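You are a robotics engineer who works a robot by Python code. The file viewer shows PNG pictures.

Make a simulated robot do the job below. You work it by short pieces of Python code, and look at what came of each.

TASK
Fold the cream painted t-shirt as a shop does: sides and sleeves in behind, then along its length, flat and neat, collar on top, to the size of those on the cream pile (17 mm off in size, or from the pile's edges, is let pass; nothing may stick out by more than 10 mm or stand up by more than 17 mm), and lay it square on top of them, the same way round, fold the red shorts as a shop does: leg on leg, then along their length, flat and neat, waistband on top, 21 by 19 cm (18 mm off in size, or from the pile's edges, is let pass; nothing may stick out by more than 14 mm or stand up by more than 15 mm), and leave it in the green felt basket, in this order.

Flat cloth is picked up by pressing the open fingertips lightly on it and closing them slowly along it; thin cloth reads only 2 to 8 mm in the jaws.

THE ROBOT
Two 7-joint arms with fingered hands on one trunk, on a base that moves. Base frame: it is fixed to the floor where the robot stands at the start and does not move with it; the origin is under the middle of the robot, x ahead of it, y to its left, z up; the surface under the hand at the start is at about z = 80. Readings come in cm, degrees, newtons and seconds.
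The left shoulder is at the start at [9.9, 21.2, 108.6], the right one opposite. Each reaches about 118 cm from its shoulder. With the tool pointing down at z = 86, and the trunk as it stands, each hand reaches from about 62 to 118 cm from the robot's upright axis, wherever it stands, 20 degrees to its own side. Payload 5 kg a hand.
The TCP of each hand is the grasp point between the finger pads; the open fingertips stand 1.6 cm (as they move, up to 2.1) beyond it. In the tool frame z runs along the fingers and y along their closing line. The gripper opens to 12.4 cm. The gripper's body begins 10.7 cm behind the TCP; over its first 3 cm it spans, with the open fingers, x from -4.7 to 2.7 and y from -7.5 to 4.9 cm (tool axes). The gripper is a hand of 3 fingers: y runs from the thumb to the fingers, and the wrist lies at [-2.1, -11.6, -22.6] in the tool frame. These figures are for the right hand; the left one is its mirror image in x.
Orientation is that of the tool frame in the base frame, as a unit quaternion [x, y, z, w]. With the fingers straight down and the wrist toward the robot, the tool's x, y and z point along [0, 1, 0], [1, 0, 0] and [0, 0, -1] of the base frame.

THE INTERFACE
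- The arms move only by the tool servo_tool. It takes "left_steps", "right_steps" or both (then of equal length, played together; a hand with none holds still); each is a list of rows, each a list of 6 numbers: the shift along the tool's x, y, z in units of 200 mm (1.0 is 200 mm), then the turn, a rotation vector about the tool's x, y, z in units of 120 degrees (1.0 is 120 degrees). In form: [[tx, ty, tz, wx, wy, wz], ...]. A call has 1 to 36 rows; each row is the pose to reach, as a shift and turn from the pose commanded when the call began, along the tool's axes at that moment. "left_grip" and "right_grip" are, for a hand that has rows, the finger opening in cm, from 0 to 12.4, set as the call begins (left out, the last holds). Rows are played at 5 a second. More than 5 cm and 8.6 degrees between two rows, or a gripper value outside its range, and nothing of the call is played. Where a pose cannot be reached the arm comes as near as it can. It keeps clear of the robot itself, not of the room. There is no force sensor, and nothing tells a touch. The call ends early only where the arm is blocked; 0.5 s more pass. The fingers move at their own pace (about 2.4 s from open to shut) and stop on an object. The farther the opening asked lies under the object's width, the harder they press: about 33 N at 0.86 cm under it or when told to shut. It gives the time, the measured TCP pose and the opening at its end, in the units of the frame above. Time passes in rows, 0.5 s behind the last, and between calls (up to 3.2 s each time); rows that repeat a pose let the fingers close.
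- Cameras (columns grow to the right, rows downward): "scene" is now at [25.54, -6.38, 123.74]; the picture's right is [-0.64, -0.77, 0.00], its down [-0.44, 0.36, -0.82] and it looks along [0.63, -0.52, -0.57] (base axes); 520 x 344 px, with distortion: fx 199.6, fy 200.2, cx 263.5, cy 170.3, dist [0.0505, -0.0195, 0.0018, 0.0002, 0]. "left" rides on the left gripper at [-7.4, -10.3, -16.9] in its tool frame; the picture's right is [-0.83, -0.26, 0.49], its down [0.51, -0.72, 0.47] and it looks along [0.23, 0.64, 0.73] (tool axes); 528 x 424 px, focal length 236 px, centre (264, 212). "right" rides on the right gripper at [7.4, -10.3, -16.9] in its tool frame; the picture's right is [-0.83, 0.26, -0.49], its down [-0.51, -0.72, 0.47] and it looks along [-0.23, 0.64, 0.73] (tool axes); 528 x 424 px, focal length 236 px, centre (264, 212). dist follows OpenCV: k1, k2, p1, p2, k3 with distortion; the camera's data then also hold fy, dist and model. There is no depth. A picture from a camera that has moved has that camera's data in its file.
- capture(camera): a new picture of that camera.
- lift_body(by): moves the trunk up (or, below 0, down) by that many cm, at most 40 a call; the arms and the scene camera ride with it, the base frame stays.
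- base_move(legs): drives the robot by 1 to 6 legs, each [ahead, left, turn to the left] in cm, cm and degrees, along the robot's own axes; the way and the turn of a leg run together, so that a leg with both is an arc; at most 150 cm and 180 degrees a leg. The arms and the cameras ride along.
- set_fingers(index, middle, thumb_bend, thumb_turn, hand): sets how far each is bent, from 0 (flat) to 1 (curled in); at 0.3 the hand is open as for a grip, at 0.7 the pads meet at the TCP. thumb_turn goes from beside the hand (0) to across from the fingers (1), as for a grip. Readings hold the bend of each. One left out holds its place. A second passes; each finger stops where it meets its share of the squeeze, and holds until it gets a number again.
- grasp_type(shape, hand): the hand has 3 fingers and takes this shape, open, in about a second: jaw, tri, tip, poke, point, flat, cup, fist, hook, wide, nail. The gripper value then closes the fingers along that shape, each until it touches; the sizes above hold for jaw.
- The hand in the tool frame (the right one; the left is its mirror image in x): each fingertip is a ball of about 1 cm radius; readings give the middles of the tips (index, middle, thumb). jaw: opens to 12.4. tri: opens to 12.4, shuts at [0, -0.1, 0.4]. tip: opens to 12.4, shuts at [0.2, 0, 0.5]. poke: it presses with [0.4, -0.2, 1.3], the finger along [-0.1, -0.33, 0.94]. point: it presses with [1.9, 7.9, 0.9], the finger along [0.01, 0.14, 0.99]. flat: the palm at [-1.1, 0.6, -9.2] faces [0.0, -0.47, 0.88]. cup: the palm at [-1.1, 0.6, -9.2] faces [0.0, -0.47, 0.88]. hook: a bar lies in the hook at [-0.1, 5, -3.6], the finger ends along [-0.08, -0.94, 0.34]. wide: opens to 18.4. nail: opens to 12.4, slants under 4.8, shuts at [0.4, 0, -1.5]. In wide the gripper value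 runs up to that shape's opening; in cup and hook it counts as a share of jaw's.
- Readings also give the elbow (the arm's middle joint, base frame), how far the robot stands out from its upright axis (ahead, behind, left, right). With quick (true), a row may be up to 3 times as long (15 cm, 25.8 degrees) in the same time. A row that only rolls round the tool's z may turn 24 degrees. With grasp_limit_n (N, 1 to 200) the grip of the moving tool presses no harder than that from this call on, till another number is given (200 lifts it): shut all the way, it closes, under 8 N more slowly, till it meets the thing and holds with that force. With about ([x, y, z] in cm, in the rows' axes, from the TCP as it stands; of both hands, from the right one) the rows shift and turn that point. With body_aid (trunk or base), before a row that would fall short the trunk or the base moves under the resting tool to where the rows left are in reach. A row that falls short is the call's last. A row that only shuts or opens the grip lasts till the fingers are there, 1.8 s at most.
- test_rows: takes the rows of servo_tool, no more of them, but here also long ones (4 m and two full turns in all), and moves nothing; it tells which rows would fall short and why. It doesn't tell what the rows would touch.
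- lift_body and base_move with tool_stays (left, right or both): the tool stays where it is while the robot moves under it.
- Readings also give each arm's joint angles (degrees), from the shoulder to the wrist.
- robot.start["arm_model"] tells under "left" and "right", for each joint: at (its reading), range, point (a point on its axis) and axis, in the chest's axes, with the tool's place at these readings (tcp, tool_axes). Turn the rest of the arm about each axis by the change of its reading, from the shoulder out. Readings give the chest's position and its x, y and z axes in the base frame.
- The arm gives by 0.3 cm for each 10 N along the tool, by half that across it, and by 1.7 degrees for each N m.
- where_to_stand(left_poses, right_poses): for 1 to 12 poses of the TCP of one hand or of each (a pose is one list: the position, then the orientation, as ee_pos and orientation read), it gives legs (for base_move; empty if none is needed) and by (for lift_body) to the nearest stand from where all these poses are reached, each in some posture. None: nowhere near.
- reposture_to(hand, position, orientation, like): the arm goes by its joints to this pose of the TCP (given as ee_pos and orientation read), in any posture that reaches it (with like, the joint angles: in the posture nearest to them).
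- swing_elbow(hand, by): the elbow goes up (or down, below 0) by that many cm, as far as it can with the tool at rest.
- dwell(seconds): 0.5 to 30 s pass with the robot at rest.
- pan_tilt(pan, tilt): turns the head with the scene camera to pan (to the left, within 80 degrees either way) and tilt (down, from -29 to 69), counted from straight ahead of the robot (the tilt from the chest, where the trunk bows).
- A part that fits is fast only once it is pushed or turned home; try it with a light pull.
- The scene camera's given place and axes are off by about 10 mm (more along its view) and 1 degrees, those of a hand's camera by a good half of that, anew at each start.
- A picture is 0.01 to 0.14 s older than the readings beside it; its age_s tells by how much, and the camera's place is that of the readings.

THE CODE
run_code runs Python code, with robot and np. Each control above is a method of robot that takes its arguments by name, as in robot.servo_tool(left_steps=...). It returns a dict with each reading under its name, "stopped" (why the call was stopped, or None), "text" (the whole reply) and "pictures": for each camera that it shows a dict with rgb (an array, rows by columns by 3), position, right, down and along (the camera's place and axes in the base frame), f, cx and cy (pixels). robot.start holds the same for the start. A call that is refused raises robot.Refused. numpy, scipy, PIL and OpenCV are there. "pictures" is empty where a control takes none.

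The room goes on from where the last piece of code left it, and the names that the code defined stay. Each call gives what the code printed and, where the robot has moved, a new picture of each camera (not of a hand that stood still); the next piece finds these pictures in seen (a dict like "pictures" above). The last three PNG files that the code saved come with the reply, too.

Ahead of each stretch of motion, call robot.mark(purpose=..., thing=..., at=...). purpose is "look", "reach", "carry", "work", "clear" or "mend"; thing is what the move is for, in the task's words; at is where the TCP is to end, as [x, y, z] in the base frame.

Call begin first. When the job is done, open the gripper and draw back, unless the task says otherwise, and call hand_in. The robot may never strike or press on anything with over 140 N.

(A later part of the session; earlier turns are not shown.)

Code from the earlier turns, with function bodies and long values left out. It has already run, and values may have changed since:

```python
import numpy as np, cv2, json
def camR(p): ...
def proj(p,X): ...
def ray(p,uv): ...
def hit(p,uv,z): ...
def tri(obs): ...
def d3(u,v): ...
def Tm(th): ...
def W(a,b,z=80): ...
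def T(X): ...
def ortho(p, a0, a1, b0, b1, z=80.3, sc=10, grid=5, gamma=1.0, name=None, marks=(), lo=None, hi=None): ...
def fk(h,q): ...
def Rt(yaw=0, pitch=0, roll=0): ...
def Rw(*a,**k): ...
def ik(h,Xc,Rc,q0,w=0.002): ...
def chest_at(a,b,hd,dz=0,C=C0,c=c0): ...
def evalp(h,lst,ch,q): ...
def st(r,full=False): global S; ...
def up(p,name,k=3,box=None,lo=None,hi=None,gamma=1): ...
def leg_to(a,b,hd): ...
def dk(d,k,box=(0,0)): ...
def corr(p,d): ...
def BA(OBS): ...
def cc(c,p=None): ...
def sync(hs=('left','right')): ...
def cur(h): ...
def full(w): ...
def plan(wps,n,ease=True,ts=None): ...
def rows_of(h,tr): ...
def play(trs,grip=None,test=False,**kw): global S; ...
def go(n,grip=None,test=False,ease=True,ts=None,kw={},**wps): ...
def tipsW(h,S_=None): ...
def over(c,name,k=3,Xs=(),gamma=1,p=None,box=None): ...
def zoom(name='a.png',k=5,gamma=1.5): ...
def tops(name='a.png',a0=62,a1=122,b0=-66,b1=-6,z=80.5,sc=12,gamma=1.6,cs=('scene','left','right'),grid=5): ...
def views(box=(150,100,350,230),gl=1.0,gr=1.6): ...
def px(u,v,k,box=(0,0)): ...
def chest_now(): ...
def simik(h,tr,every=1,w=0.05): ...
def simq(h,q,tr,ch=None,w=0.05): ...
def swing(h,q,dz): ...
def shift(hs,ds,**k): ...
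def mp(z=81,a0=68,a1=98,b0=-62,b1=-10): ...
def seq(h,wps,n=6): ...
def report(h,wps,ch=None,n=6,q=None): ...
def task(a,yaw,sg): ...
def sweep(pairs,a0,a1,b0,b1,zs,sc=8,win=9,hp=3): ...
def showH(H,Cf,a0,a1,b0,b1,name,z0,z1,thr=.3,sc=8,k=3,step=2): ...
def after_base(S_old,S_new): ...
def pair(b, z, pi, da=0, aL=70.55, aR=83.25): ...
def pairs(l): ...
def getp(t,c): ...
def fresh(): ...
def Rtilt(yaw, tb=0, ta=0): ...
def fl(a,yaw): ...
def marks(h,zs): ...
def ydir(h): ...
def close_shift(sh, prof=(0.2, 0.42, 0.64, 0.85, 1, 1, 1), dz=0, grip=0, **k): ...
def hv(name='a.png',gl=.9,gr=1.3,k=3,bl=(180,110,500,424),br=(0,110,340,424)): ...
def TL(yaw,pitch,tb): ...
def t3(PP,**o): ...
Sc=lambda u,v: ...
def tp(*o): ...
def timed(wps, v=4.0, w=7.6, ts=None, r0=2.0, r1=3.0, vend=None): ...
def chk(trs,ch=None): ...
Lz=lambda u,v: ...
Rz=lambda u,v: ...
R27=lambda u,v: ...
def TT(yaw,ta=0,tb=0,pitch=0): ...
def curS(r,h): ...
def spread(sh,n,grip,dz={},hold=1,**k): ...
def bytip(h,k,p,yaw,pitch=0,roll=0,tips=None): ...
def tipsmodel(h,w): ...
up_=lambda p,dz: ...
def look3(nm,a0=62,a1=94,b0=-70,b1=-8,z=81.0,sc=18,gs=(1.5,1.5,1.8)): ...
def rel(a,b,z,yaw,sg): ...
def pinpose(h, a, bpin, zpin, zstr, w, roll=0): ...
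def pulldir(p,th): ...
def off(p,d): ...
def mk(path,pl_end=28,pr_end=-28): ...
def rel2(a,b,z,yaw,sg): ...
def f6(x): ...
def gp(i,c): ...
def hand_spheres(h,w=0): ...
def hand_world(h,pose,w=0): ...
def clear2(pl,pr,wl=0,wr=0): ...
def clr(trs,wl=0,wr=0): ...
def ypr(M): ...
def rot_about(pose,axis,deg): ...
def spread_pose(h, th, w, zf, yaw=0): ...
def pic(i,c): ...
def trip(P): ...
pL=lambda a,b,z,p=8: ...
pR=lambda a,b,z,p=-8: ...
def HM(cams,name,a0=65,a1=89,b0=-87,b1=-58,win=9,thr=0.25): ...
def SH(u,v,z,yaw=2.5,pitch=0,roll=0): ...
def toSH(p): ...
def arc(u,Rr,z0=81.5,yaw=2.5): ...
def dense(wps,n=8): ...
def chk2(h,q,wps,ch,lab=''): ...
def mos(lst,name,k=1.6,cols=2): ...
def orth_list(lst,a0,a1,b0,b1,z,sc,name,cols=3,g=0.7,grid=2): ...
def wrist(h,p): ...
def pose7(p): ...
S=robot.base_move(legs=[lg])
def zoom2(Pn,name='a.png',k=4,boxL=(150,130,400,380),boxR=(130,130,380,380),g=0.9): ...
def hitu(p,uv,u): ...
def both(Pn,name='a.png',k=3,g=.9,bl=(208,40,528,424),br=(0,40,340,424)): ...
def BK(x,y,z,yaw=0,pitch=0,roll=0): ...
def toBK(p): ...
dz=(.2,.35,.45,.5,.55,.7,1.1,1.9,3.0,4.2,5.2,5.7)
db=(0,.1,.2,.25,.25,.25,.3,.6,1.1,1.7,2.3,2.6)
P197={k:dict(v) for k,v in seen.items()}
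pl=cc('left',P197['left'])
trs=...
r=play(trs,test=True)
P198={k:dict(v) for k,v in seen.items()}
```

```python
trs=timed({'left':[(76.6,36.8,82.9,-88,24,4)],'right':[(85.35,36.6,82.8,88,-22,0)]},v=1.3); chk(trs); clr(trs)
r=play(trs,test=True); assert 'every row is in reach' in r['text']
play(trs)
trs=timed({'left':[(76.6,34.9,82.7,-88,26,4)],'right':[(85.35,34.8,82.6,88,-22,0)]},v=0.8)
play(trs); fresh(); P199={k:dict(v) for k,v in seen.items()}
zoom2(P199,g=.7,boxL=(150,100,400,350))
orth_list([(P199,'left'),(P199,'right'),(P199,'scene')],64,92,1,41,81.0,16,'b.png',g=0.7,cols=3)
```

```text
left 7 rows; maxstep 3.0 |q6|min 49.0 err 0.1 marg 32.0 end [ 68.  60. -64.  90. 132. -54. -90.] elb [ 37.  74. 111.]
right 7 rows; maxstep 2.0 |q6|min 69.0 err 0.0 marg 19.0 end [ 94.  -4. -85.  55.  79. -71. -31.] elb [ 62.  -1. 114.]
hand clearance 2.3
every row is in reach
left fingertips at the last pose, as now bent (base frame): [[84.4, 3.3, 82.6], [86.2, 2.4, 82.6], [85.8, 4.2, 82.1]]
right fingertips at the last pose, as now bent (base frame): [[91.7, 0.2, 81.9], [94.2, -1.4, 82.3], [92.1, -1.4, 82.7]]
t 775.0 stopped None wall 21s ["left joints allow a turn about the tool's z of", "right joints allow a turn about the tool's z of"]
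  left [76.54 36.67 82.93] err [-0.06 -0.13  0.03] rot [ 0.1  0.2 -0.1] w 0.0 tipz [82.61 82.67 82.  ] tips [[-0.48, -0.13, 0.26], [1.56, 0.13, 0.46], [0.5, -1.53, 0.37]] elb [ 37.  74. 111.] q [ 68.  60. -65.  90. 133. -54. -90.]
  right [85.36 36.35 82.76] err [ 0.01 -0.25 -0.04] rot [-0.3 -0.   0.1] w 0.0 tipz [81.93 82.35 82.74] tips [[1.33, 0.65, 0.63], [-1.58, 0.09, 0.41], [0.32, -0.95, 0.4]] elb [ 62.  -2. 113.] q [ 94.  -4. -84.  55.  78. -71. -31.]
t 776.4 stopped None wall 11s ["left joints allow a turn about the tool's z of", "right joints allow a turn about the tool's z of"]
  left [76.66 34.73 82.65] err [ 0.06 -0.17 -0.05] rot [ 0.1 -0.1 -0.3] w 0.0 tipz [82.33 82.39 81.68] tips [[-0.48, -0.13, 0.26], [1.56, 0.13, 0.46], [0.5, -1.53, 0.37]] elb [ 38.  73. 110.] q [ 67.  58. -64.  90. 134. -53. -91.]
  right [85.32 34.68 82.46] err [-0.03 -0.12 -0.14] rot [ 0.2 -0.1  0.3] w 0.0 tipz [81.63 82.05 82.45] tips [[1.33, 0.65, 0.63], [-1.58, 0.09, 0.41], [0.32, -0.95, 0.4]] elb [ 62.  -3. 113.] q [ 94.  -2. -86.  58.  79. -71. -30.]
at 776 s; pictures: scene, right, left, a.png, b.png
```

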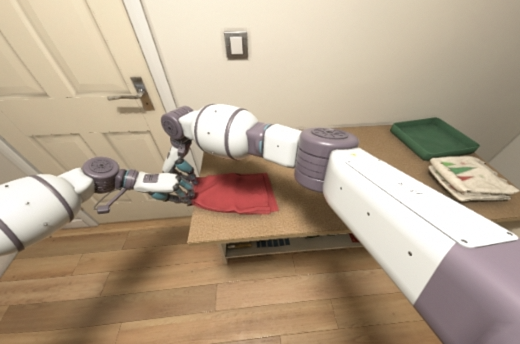

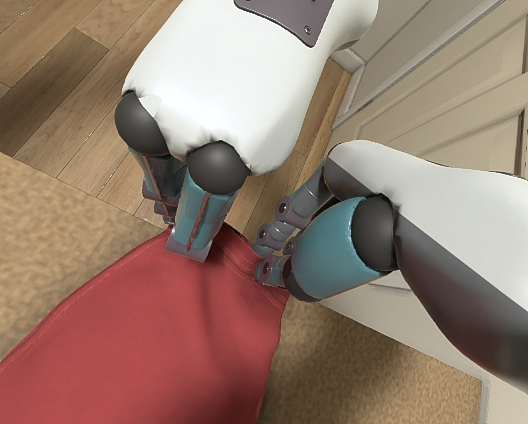

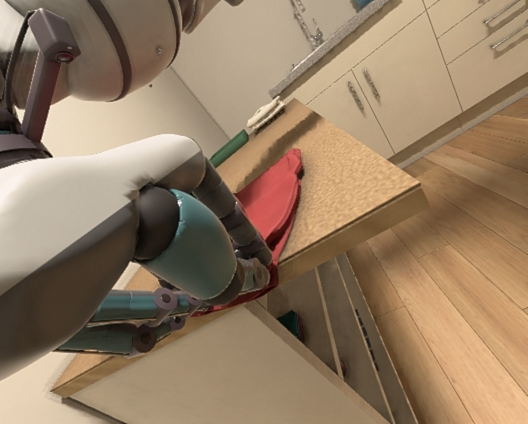

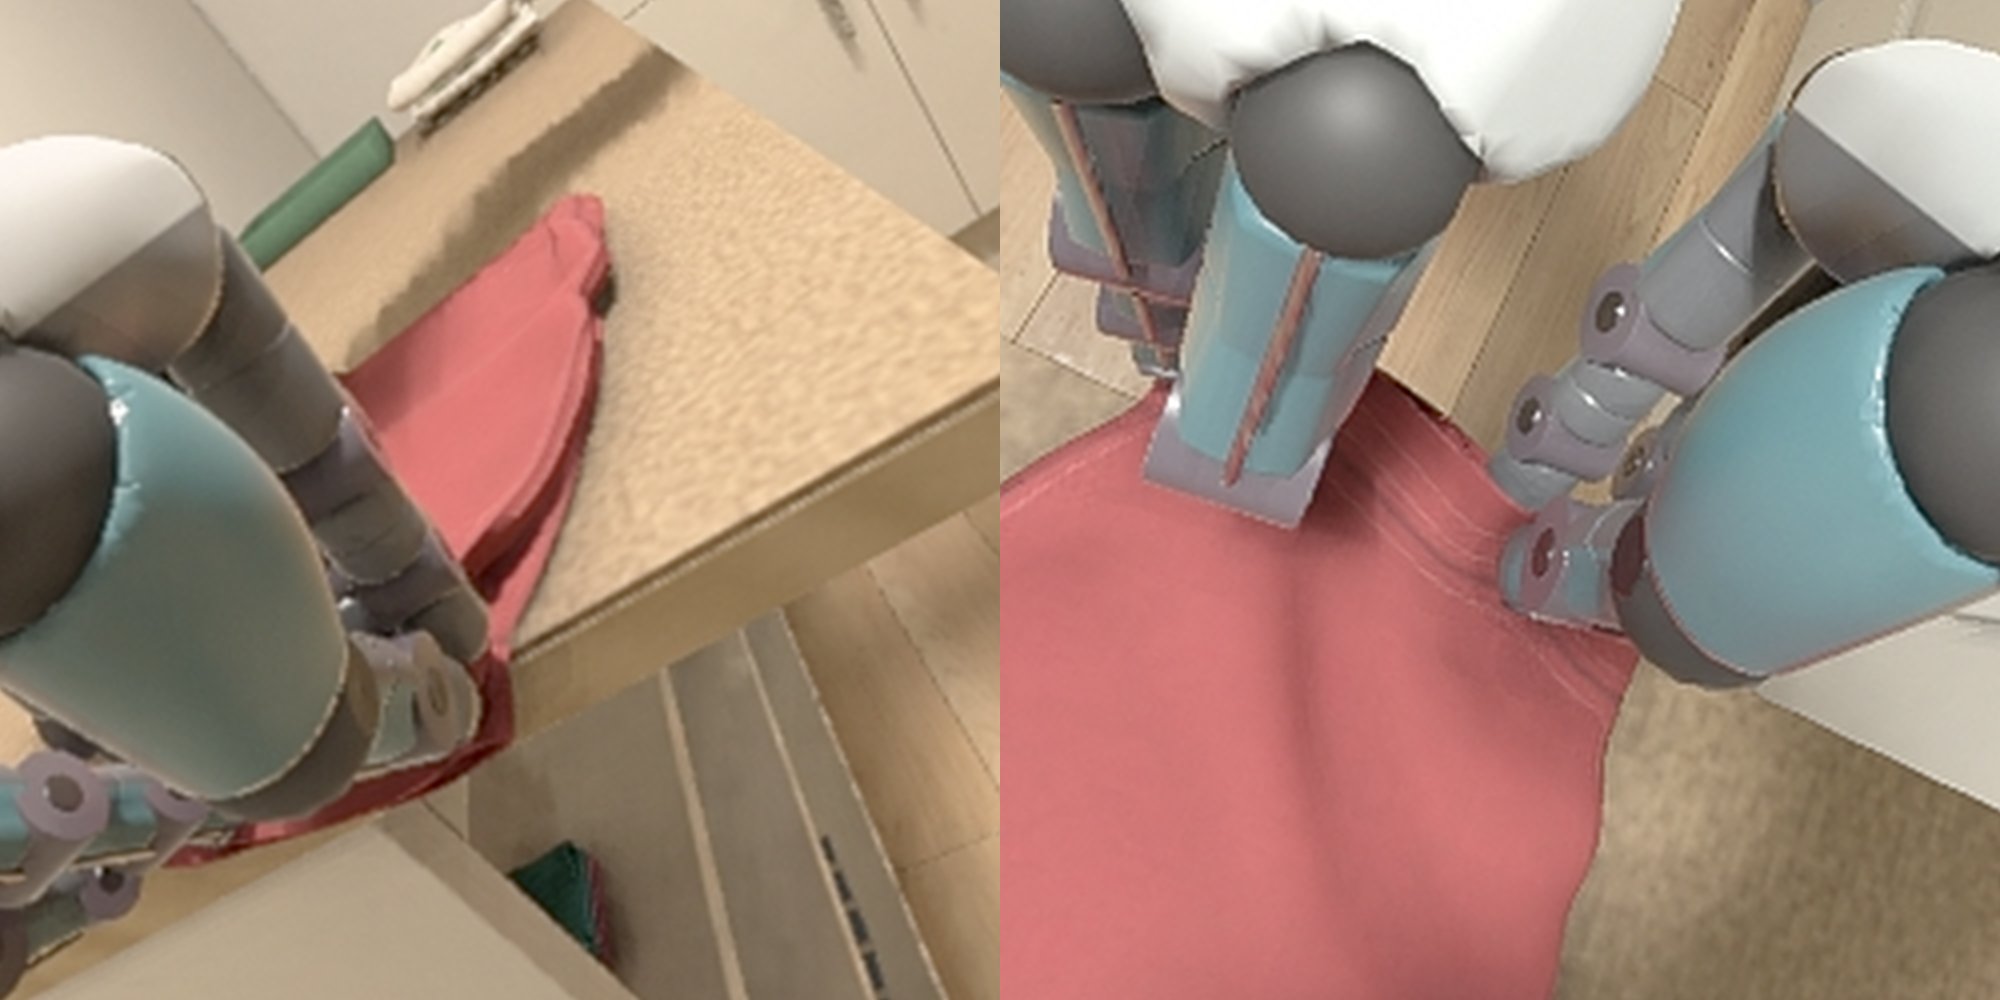

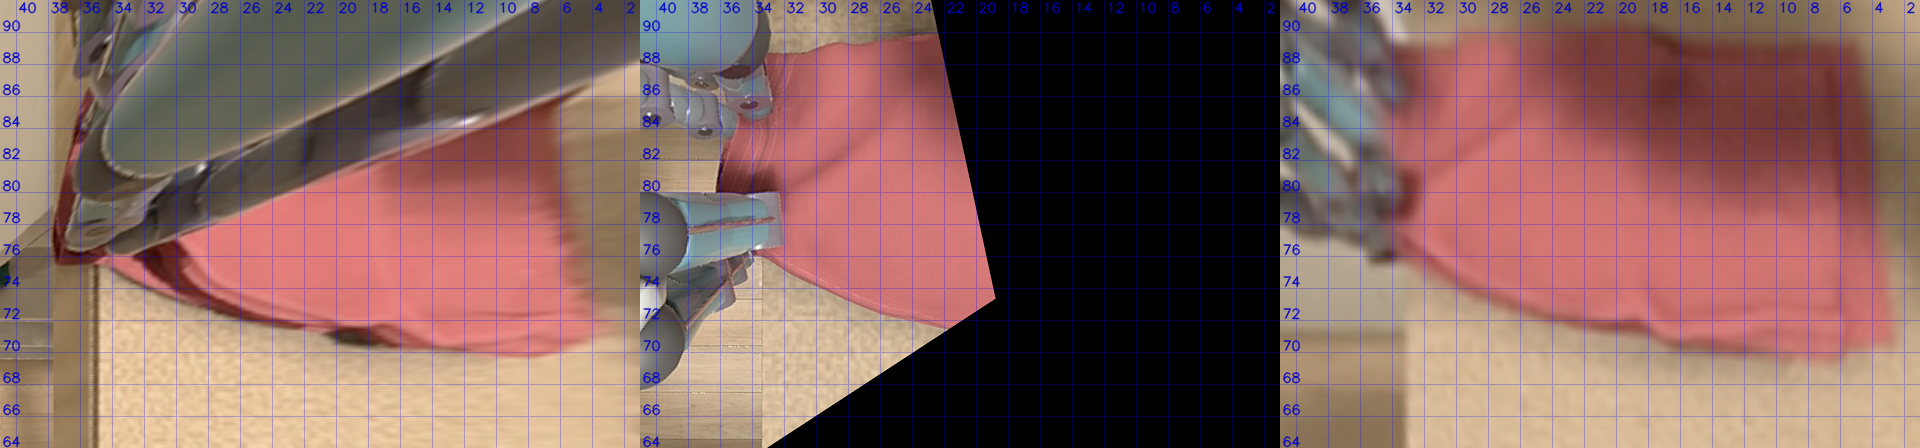

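```python
tm=tipsmodel('left',8.6)
pre=bytip('left','t',(77.6,40.2,79.6),-88,29,4,tips=tm); print(np.round(pre,1))
trs={'left':np.array([(76.6,34.9,83.0,-88,26,4),(76.6,34.9,83.3,-88,26,4),(76.65,35.0,83.5,-88,26.5,4),(76.7,35.1,83.6,-88,27,4),(76.8,35.2,83.6,-88,27.5,4),(77.0,35.4,83.4,-88,28,4),(77.2,35.5,83.1,-88,28.5,4),(77.3,35.55,82.8,-88,29,4),(77.4,35.6,82.6,-88,29,4)])}
chk(trs); clr(trs,8.6,0)
play(trs,grip=8.6); fresh(); P200={k:dict(v) for k,v in seen.items()}
print([T(t).round(2).tolist() for t in tipsW('left')])
zoom2(P200,g=.7,boxL=(130,130,380,380))
```

```text
[ 77.7  35.7  82.5 -88.   29.    4. ]
left 9 rows; maxstep 1.0 |q6|min 53.0 err 0.0 marg 27.0 end [ 66.  57. -61.  87. 137. -56. -95.] elb [ 38.  73. 109.]
hand clearance 1.7
t 778.6 stopped None wall 16s ["left joints allow a turn about the tool's z of"]
  left [77.28 35.52 82.6 ] err [-0.12 -0.08  0.  ] rot [ 0.1 -0.2 -0. ] w 8.56 tipz [84.67 84.88 79.68] tips [[-0.76, 5.27, 0.5], [1.64, 5.33, 0.44], [0.0, -5.44, 0.33]] elb [ 38.  73. 109.] q [ 66.  58. -63.  87. 138. -55. -95.]
[[76.74, 30.62, 84.67], [79.12, 30.76, 84.88], [77.14, 40.13, 79.68]]
at 779 s; pictures: scene, left, a.png
```

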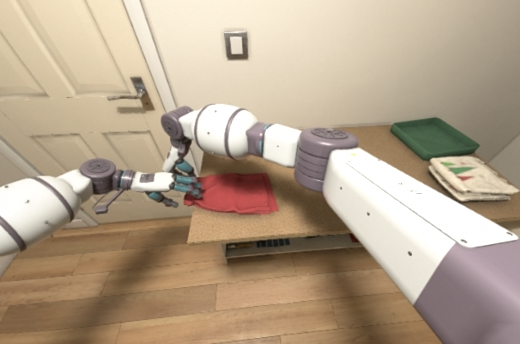

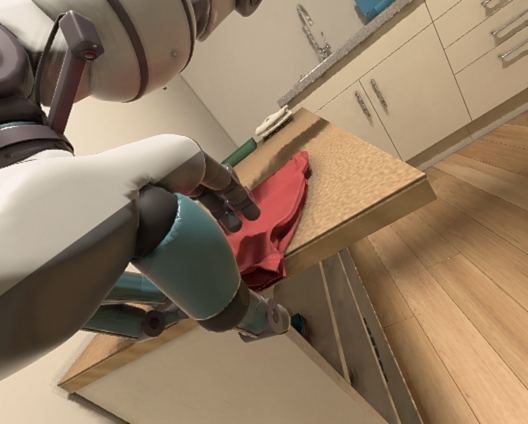

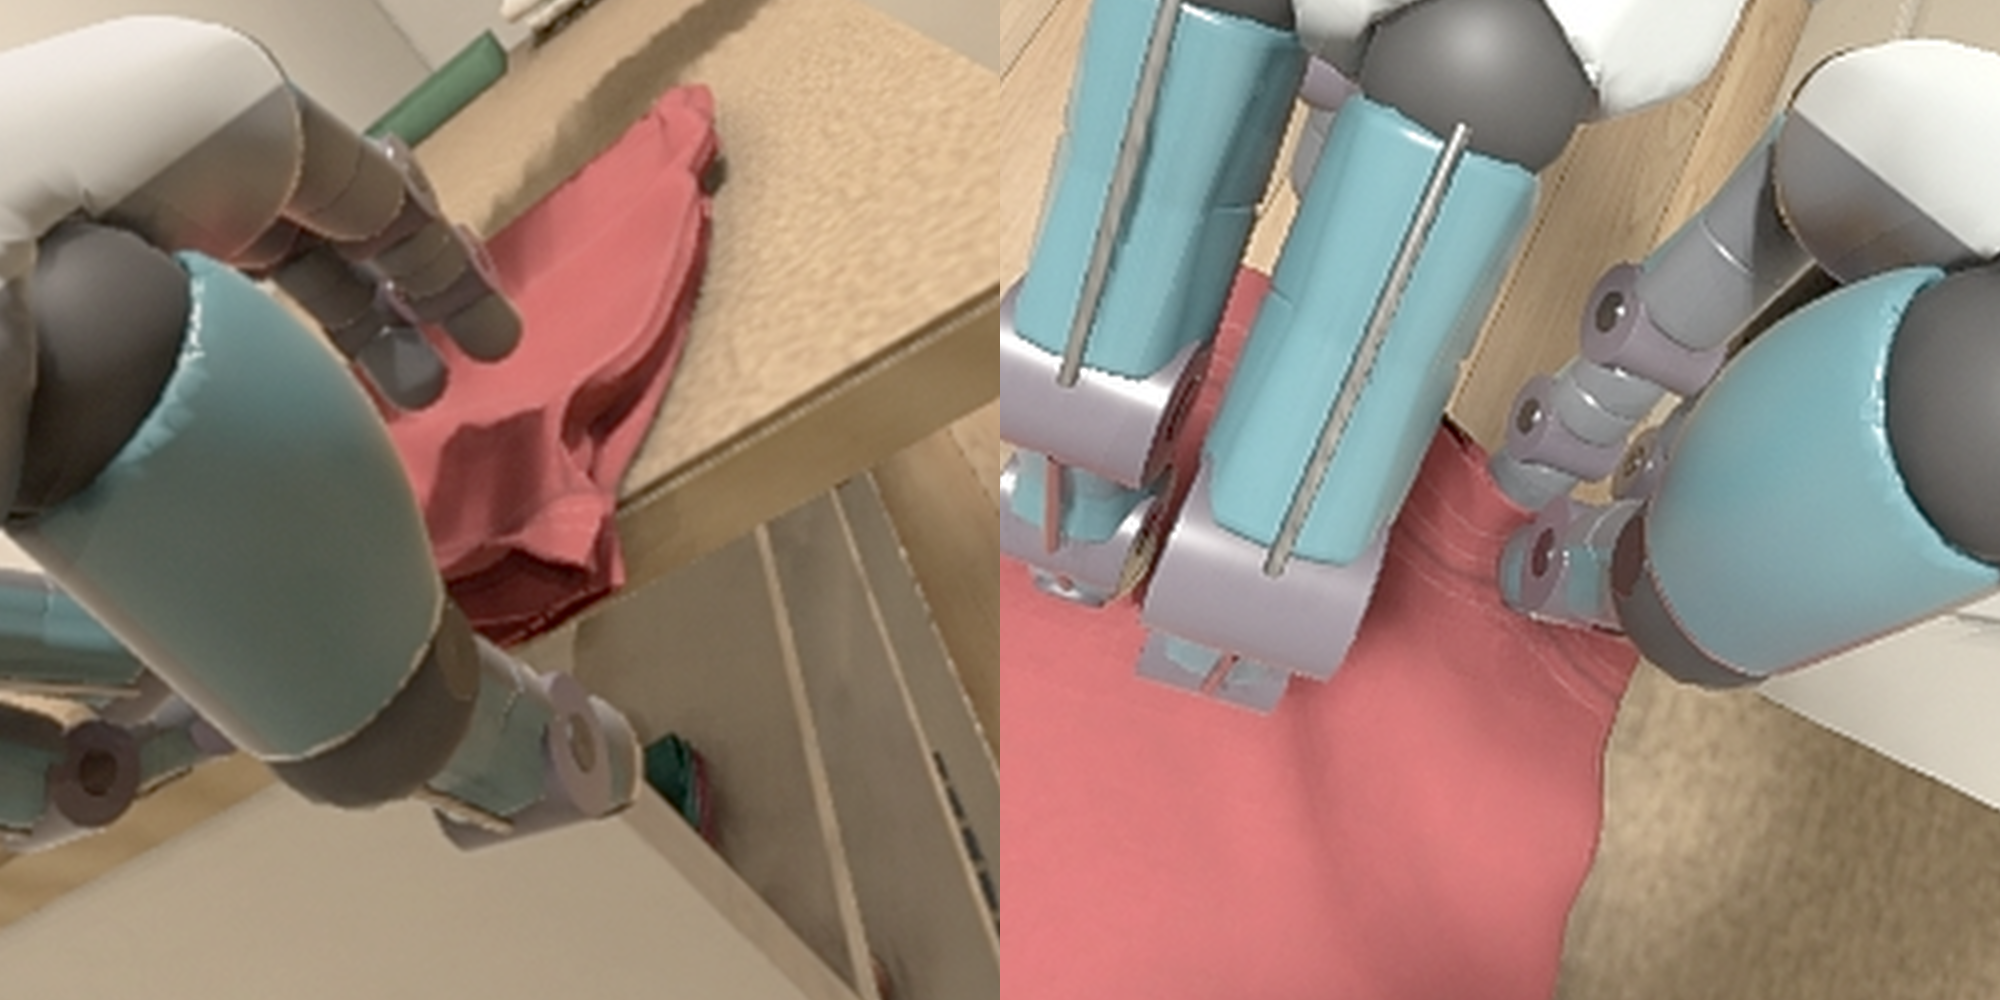

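```python
over('left','a.png',k=14,gamma=.55,p=P200['left'],box=(225,215,315,305))
over('scene','b.png',k=16,gamma=.8,p=P200['scene'],box=(165,165,235,225))
print(T(P200['left']['position']).round(1),T(P199['left']['position']).round(1))
print('lower corner',tp((P200,'left',px(622,585,4,(130,130))),(P199,'left',px(513,742,4,(150,100)))))
pl=cc('left',P200['left'])
for z in (79,80,81,82,83): print(z,[T(hit(pl,px(*uv,4,(130,130)),z)).round(1)[:2].tolist() for uv in ((622,585),(505,648),(588,568),(515,545))])
```

```text
[68.3 52.2 92. ] [67.5 50.9 92.9]
lower corner ([76.2, 36.2, 79.84], [[-0.5, -0.0], [0.5, 0.0]])
79 [[76.7, 35.1], [80.3, 35.1], [77.7, 33.8], [80.4, 31.0]]
80 [[76.0, 36.5], [79.3, 36.4], [77.0, 35.3], [79.4, 32.7]]
81 [[75.4, 37.8], [78.4, 37.8], [76.2, 36.7], [78.4, 34.4]]
82 [[74.7, 39.2], [77.4, 39.2], [75.5, 38.2], [77.5, 36.1]]
83 [[74.0, 40.6], [76.4, 40.6], [74.7, 39.7], [76.5, 37.8]]
at 779 s; pictures: a.png, b.png
```

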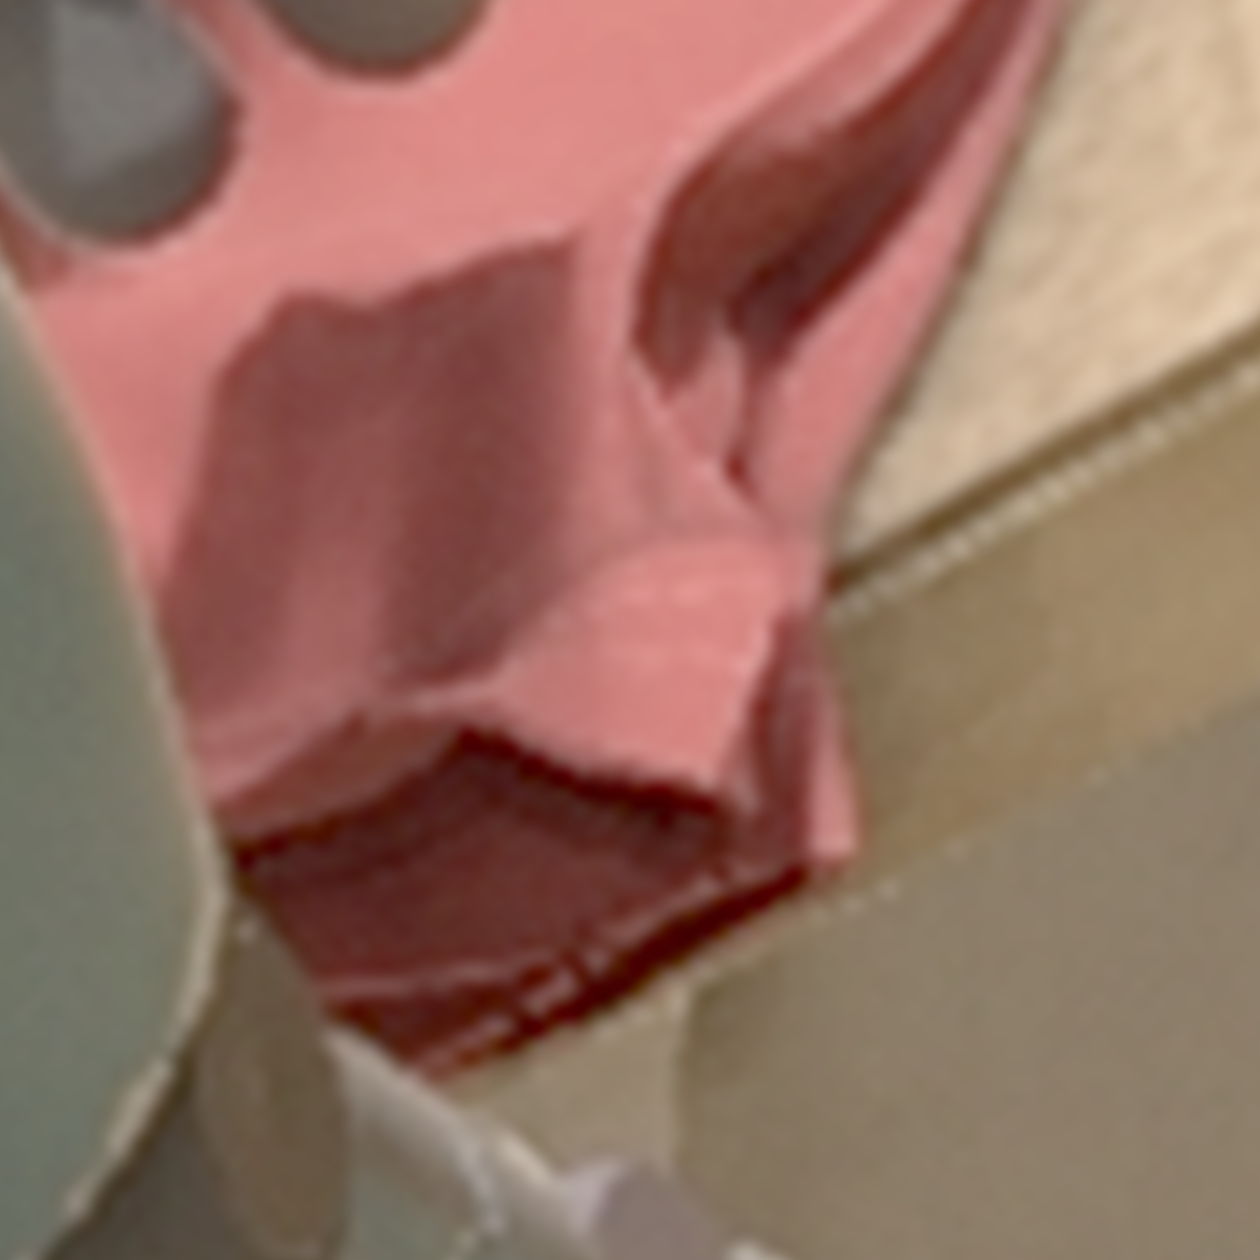

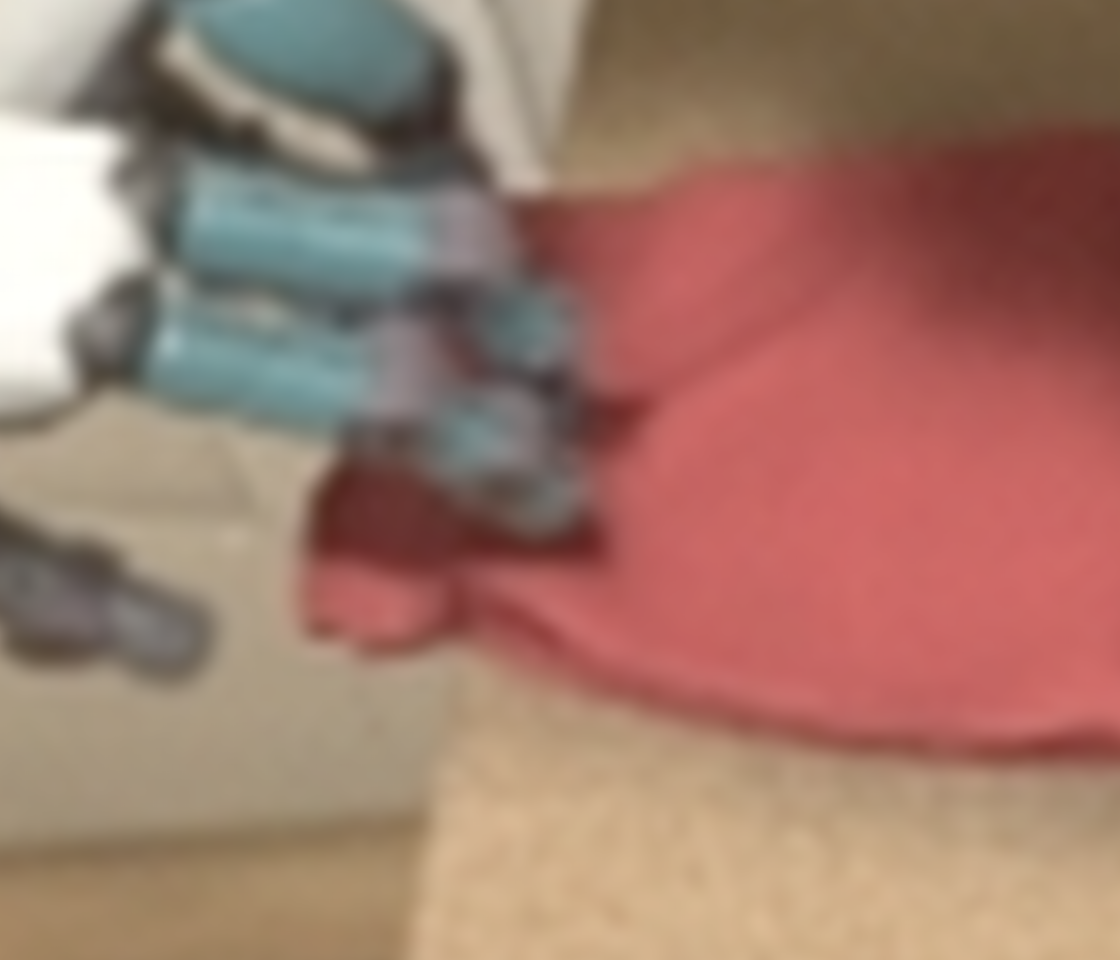

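```python
tm=S['left_fingertips']
pl_=[bytip('left','t',p,-88,33,6,tips=tm) for p in [(77.5,38.8,78.2),(77.6,36.6,77.4),(77.6,35.35,77.7),(77.6,35.3,79.7),(77.6,34.7,81.0),(77.6,33.5,83.1)]]
pr_=[(85.35,34.8,82.6,88,-22,0)]*3+[(85.35,34.75,82.8,88,-22,0),(85.4,34.3,83.3,88,-22,0),(85.4,33.2,84.6,88,-22,0)]
trs=timed({'left':pl_,'right':pr_},v=1.1,ts=[.18,.38,.5,.68,.8,1]); chk(trs); clr(trs,8.6,0)
print(np.round([np.array(p[:3])+Rt(*p[3:])@np.array(tm[2]) for p in trs['left']],1)[:,1:].tolist())
print(np.round([np.array(p[:3])+Rt(*p[3:])@np.array(tm[0]) for p in trs['left']],1)[:,1:].tolist())
r=play(trs,test=True)
print(T(hit(cc('left',P200['left']),(275,318),76)),tp((P200,'left',(352,383)),(P198,'left',(352,383))) if 0 else '')
```

```text
left 13 rows; maxstep 3.0 |q6|min 49.0 err 0.0 marg 23.0 end [ 66.  56. -61.  92. 137. -49. -92.] elb [ 39.  72. 108.]
right 13 rows; maxstep 1.0 |q6|min 71.0 err 0.0 marg 21.0 end [ 95.   1. -85.  61.  80. -72. -30.] elb [ 62.  -5. 114.]
hand clearance 1.7
[[40.0, 79.4], [39.3, 78.6], [38.4, 78.0], [37.4, 77.6], [36.4, 77.4], [35.4, 77.7], [35.3, 78.7], [35.3, 79.8], [34.8, 80.8], [34.3, 81.7], [33.9, 82.5], [33.6, 82.9], [33.5, 83.1]]
[[30.6, 84.5], [30.1, 84.1], [29.3, 83.6], [28.3, 83.2], [27.2, 83.0], [26.2, 83.3], [26.2, 84.4], [26.1, 85.4], [25.7, 86.4], [25.2, 87.3], [24.7, 88.1], [24.5, 88.6], [24.4, 88.7]]
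every row is in reach
left fingertips at the last pose, as now bent (base frame): [[80.4, -8.5, 88.8], [82.7, -9.2, 89.0], [84.4, -0.3, 83.1]]
right fingertips at the last pose, as now bent (base frame): [[90.4, -2.9, 83.7], [92.9, -4.5, 84.1], [90.9, -4.6, 84.5]]
[80.10638226 36.18684936 76.        ]
at 779 s; pictures: scene
```

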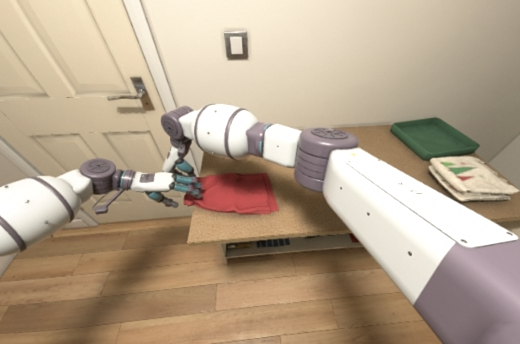

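```python
tm=tipsmodel('left',11.0)
pl_=[bytip('left','t',p,-88,33,6,tips=tm) for p in [(77.5,39.6,78.6),(77.6,36.8,77.4),(77.6,35.35,77.7),(77.6,35.3,79.7),(77.6,34.7,81.0),(77.6,33.6,82.9)]]
pr_=[(85.35,34.8,82.6,88,-22,0)]*3+[(85.35,34.75,82.8,88,-22,0),(85.4,34.3,83.3,88,-22,0),(85.5,33.3,84.4,88,-22,0)]
trs=timed({'left':pl_,'right':pr_},v=1.0,ts=[.2,.42,.53,.7,.82,1]); chk(trs); clr(trs,11,0)
print(np.round([np.array(p[:3])+Rt(*p[3:])@np.array(tm[0]) for p in trs['left']],1)[:,1:].tolist())
r=play(trs,test=True); assert 'every row is in reach' in r['text']
play(trs,grip={'left':11.0}); fresh(); P201={k:dict(v) for k,v in seen.items()}
print([T(t).round(2).tolist() for t in tipsW('left')])
zoom2(P201,g=.7,boxL=(130,150,380,400))
over('scene','b.png',k=16,gamma=.8,p=P201['scene'],box=(165,160,235,225))
```

```text
left 15 rows; maxstep 2.0 |q6|min 49.0 err 0.0 marg 23.0 end [ 67.  55. -61.  93. 137. -49. -91.] elb [ 39.  72. 108.]
right 15 rows; maxstep 1.0 |q6|min 71.0 err 0.0 marg 21.0 end [ 95.   0. -85.  60.  80. -72. -30.] elb [ 62.  -5. 114.]
hand clearance 1.5
[[29.5, 85.4], [28.9, 85.5], [28.0, 85.3], [27.2, 84.9], [26.4, 84.5], [25.5, 84.3], [24.6, 84.5], [24.2, 85.2], [24.2, 86.1], [24.1, 87.0], [23.7, 87.8], [23.2, 88.6], [22.8, 89.3], [22.6, 89.7], [22.5, 89.8]]
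every row is in reach
left fingertips at the last pose, as now bent (base frame): [[80.1, -9.2, 89.2], [82.4, -10.0, 89.4], [84.1, -1.1, 83.5]]
right fingertips at the last pose, as now bent (base frame): [[90.6, -2.8, 83.5], [93.0, -4.4, 83.9], [91.0, -4.5, 84.3]]
t 782.0 stopped None wall 25s ["left joints allow a turn about the tool's z of", "right joints allow a turn about the tool's z of"]
  left [77.81 28.19 86.75] err [ 0.07 -0.11 -0.01] rot [ 0.1 -0.1 -0.2] w 11.06 tipz [89.83 89.85 82.87] tips [[-0.81, 6.57, 0.51], [1.46, 6.32, 0.55], [0.04, -6.6, 0.35]] elb [ 39.  72. 109.] q [ 68.  56. -63.  93. 138. -48. -91.]
  right [85.48 33.21 84.33] err [-0.02 -0.09 -0.07] rot [ 0.2 -0.1  0.2] w 0.0 tipz [83.5  83.92 84.25] tips [[1.33, 0.65, 0.63], [-1.58, 0.09, 0.41], [0.21, -0.85, 0.43]] elb [ 62.  -5. 114.] q [ 95.   1. -85.  61.  79. -72. -29.]
[[77.29, 22.33, 89.83], [79.53, 22.73, 89.85], [77.68, 33.54, 82.87]]
at 782 s; pictures: scene, right, left, a.png, b.png
```

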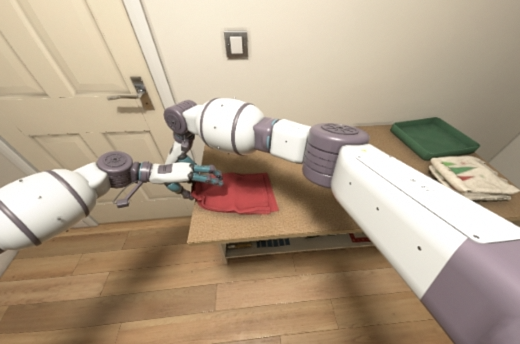

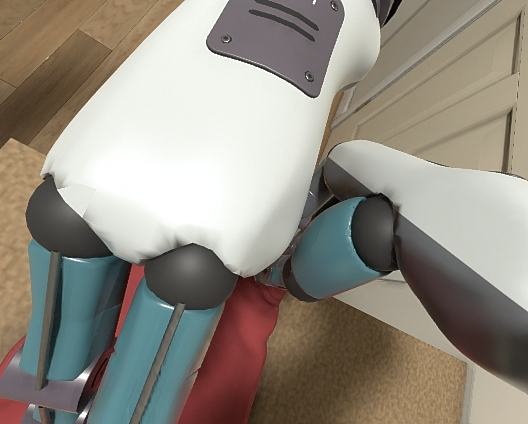

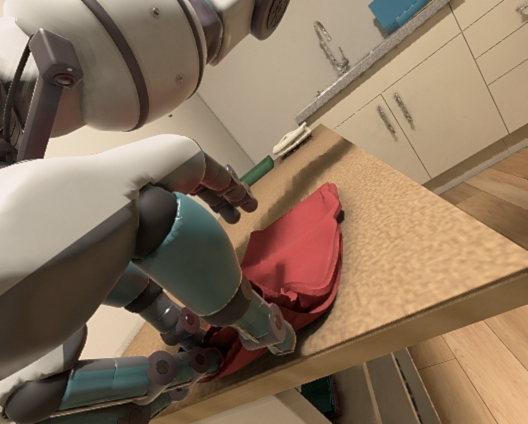

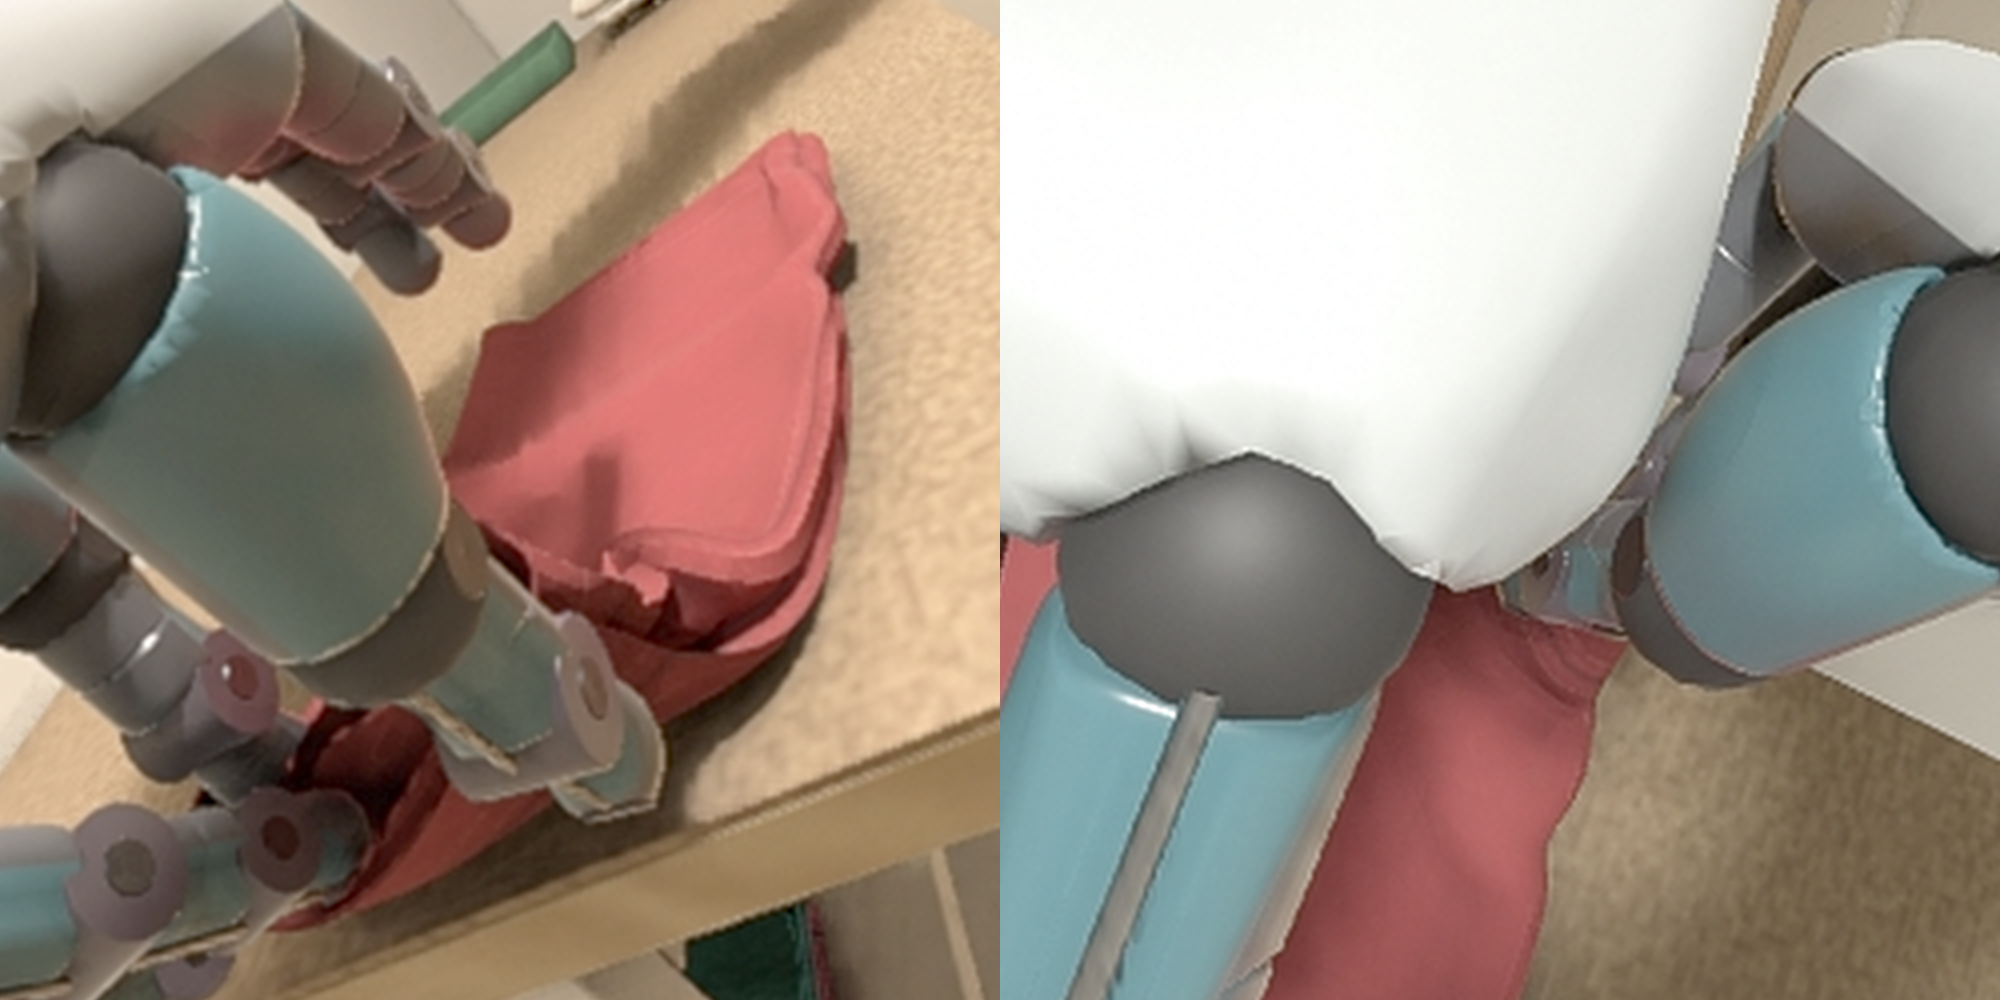

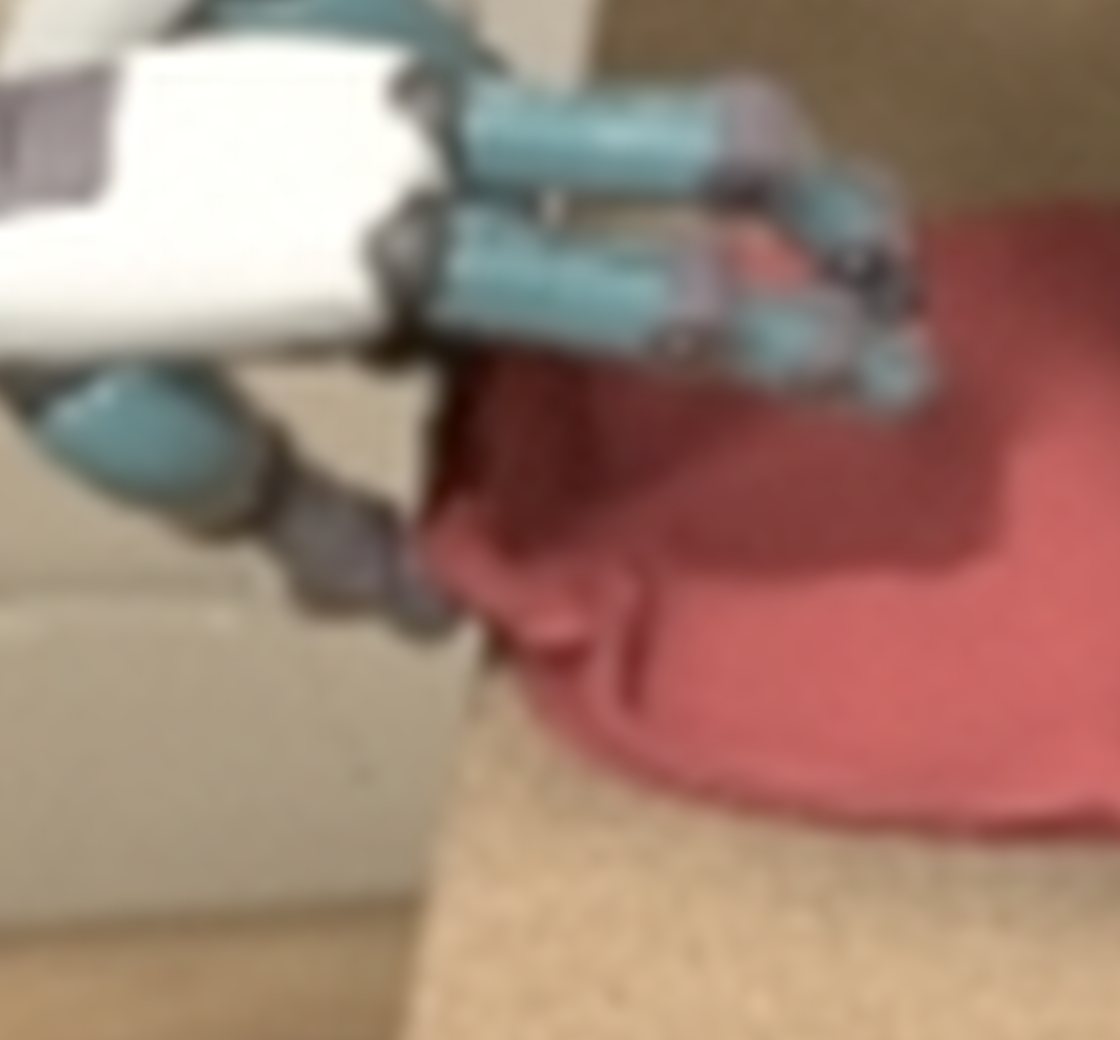

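```python
over('left','a.png',k=14,gamma=.55,p=P201['left'],box=(230,255,350,365))
bx=(165,160)
print('upper corner',tp((P201,'left',px(665,590,4,(130,150))),(P201,'scene',px(575,635,16,bx))))
print('upper corner b',tp((P201,'left',px(665,590,4,(130,150))),(P201,'scene',px(525,635,16,bx))))
print('seam kink',tp((P201,'left',px(620,545,4,(130,150))),(P201,'scene',px(630,570,16,bx))))
print('edge',tp((P201,'left',px(535,575,4,(130,150))),(P201,'scene',px(435,520,16,bx))))
print(T(P201['left']['position']).round(1))
pl=cc('left',P201['left'])
for z in (82,83,84,85,86): print(z,[T(hit(pl,px(*uv,4,(130,150)),z)).round(1)[:2].tolist() for uv in ((665,590),(605,560),(535,575),(615,628),(700,652))])
```

```text
upper corner ([76.43, 30.32, 82.68], [[-1.4, -0.1], [-0.0, 0.3]])
upper corner b ([75.97, 31.2, 83.38], [[-2.0, -0.1], [-0.0, 0.4]])
seam kink ([77.36, 29.05, 83.4], [[-3.4, -0.2], [0.0, 0.8]])
edge ([77.06, 32.62, 86.08], [[-4.2, -0.1], [0.1, 0.8]])
[68.  45.4 94.6]
82 [[76.8, 29.5], [78.6, 27.5], [81.0, 26.6], [78.1, 29.9], [75.9, 31.7]]
83 [[76.1, 30.8], [77.7, 28.9], [79.9, 28.1], [77.3, 31.2], [75.3, 32.8]]
84 [[75.3, 32.1], [76.8, 30.4], [78.8, 29.7], [76.5, 32.5], [74.6, 33.9]]
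85 [[74.6, 33.4], [76.0, 31.9], [77.8, 31.2], [75.6, 33.7], [74.0, 35.1]]
86 [[73.9, 34.8], [75.1, 33.4], [76.7, 32.8], [74.8, 35.0], [73.3, 36.2]]
at 782 s; pictures: a.png
```

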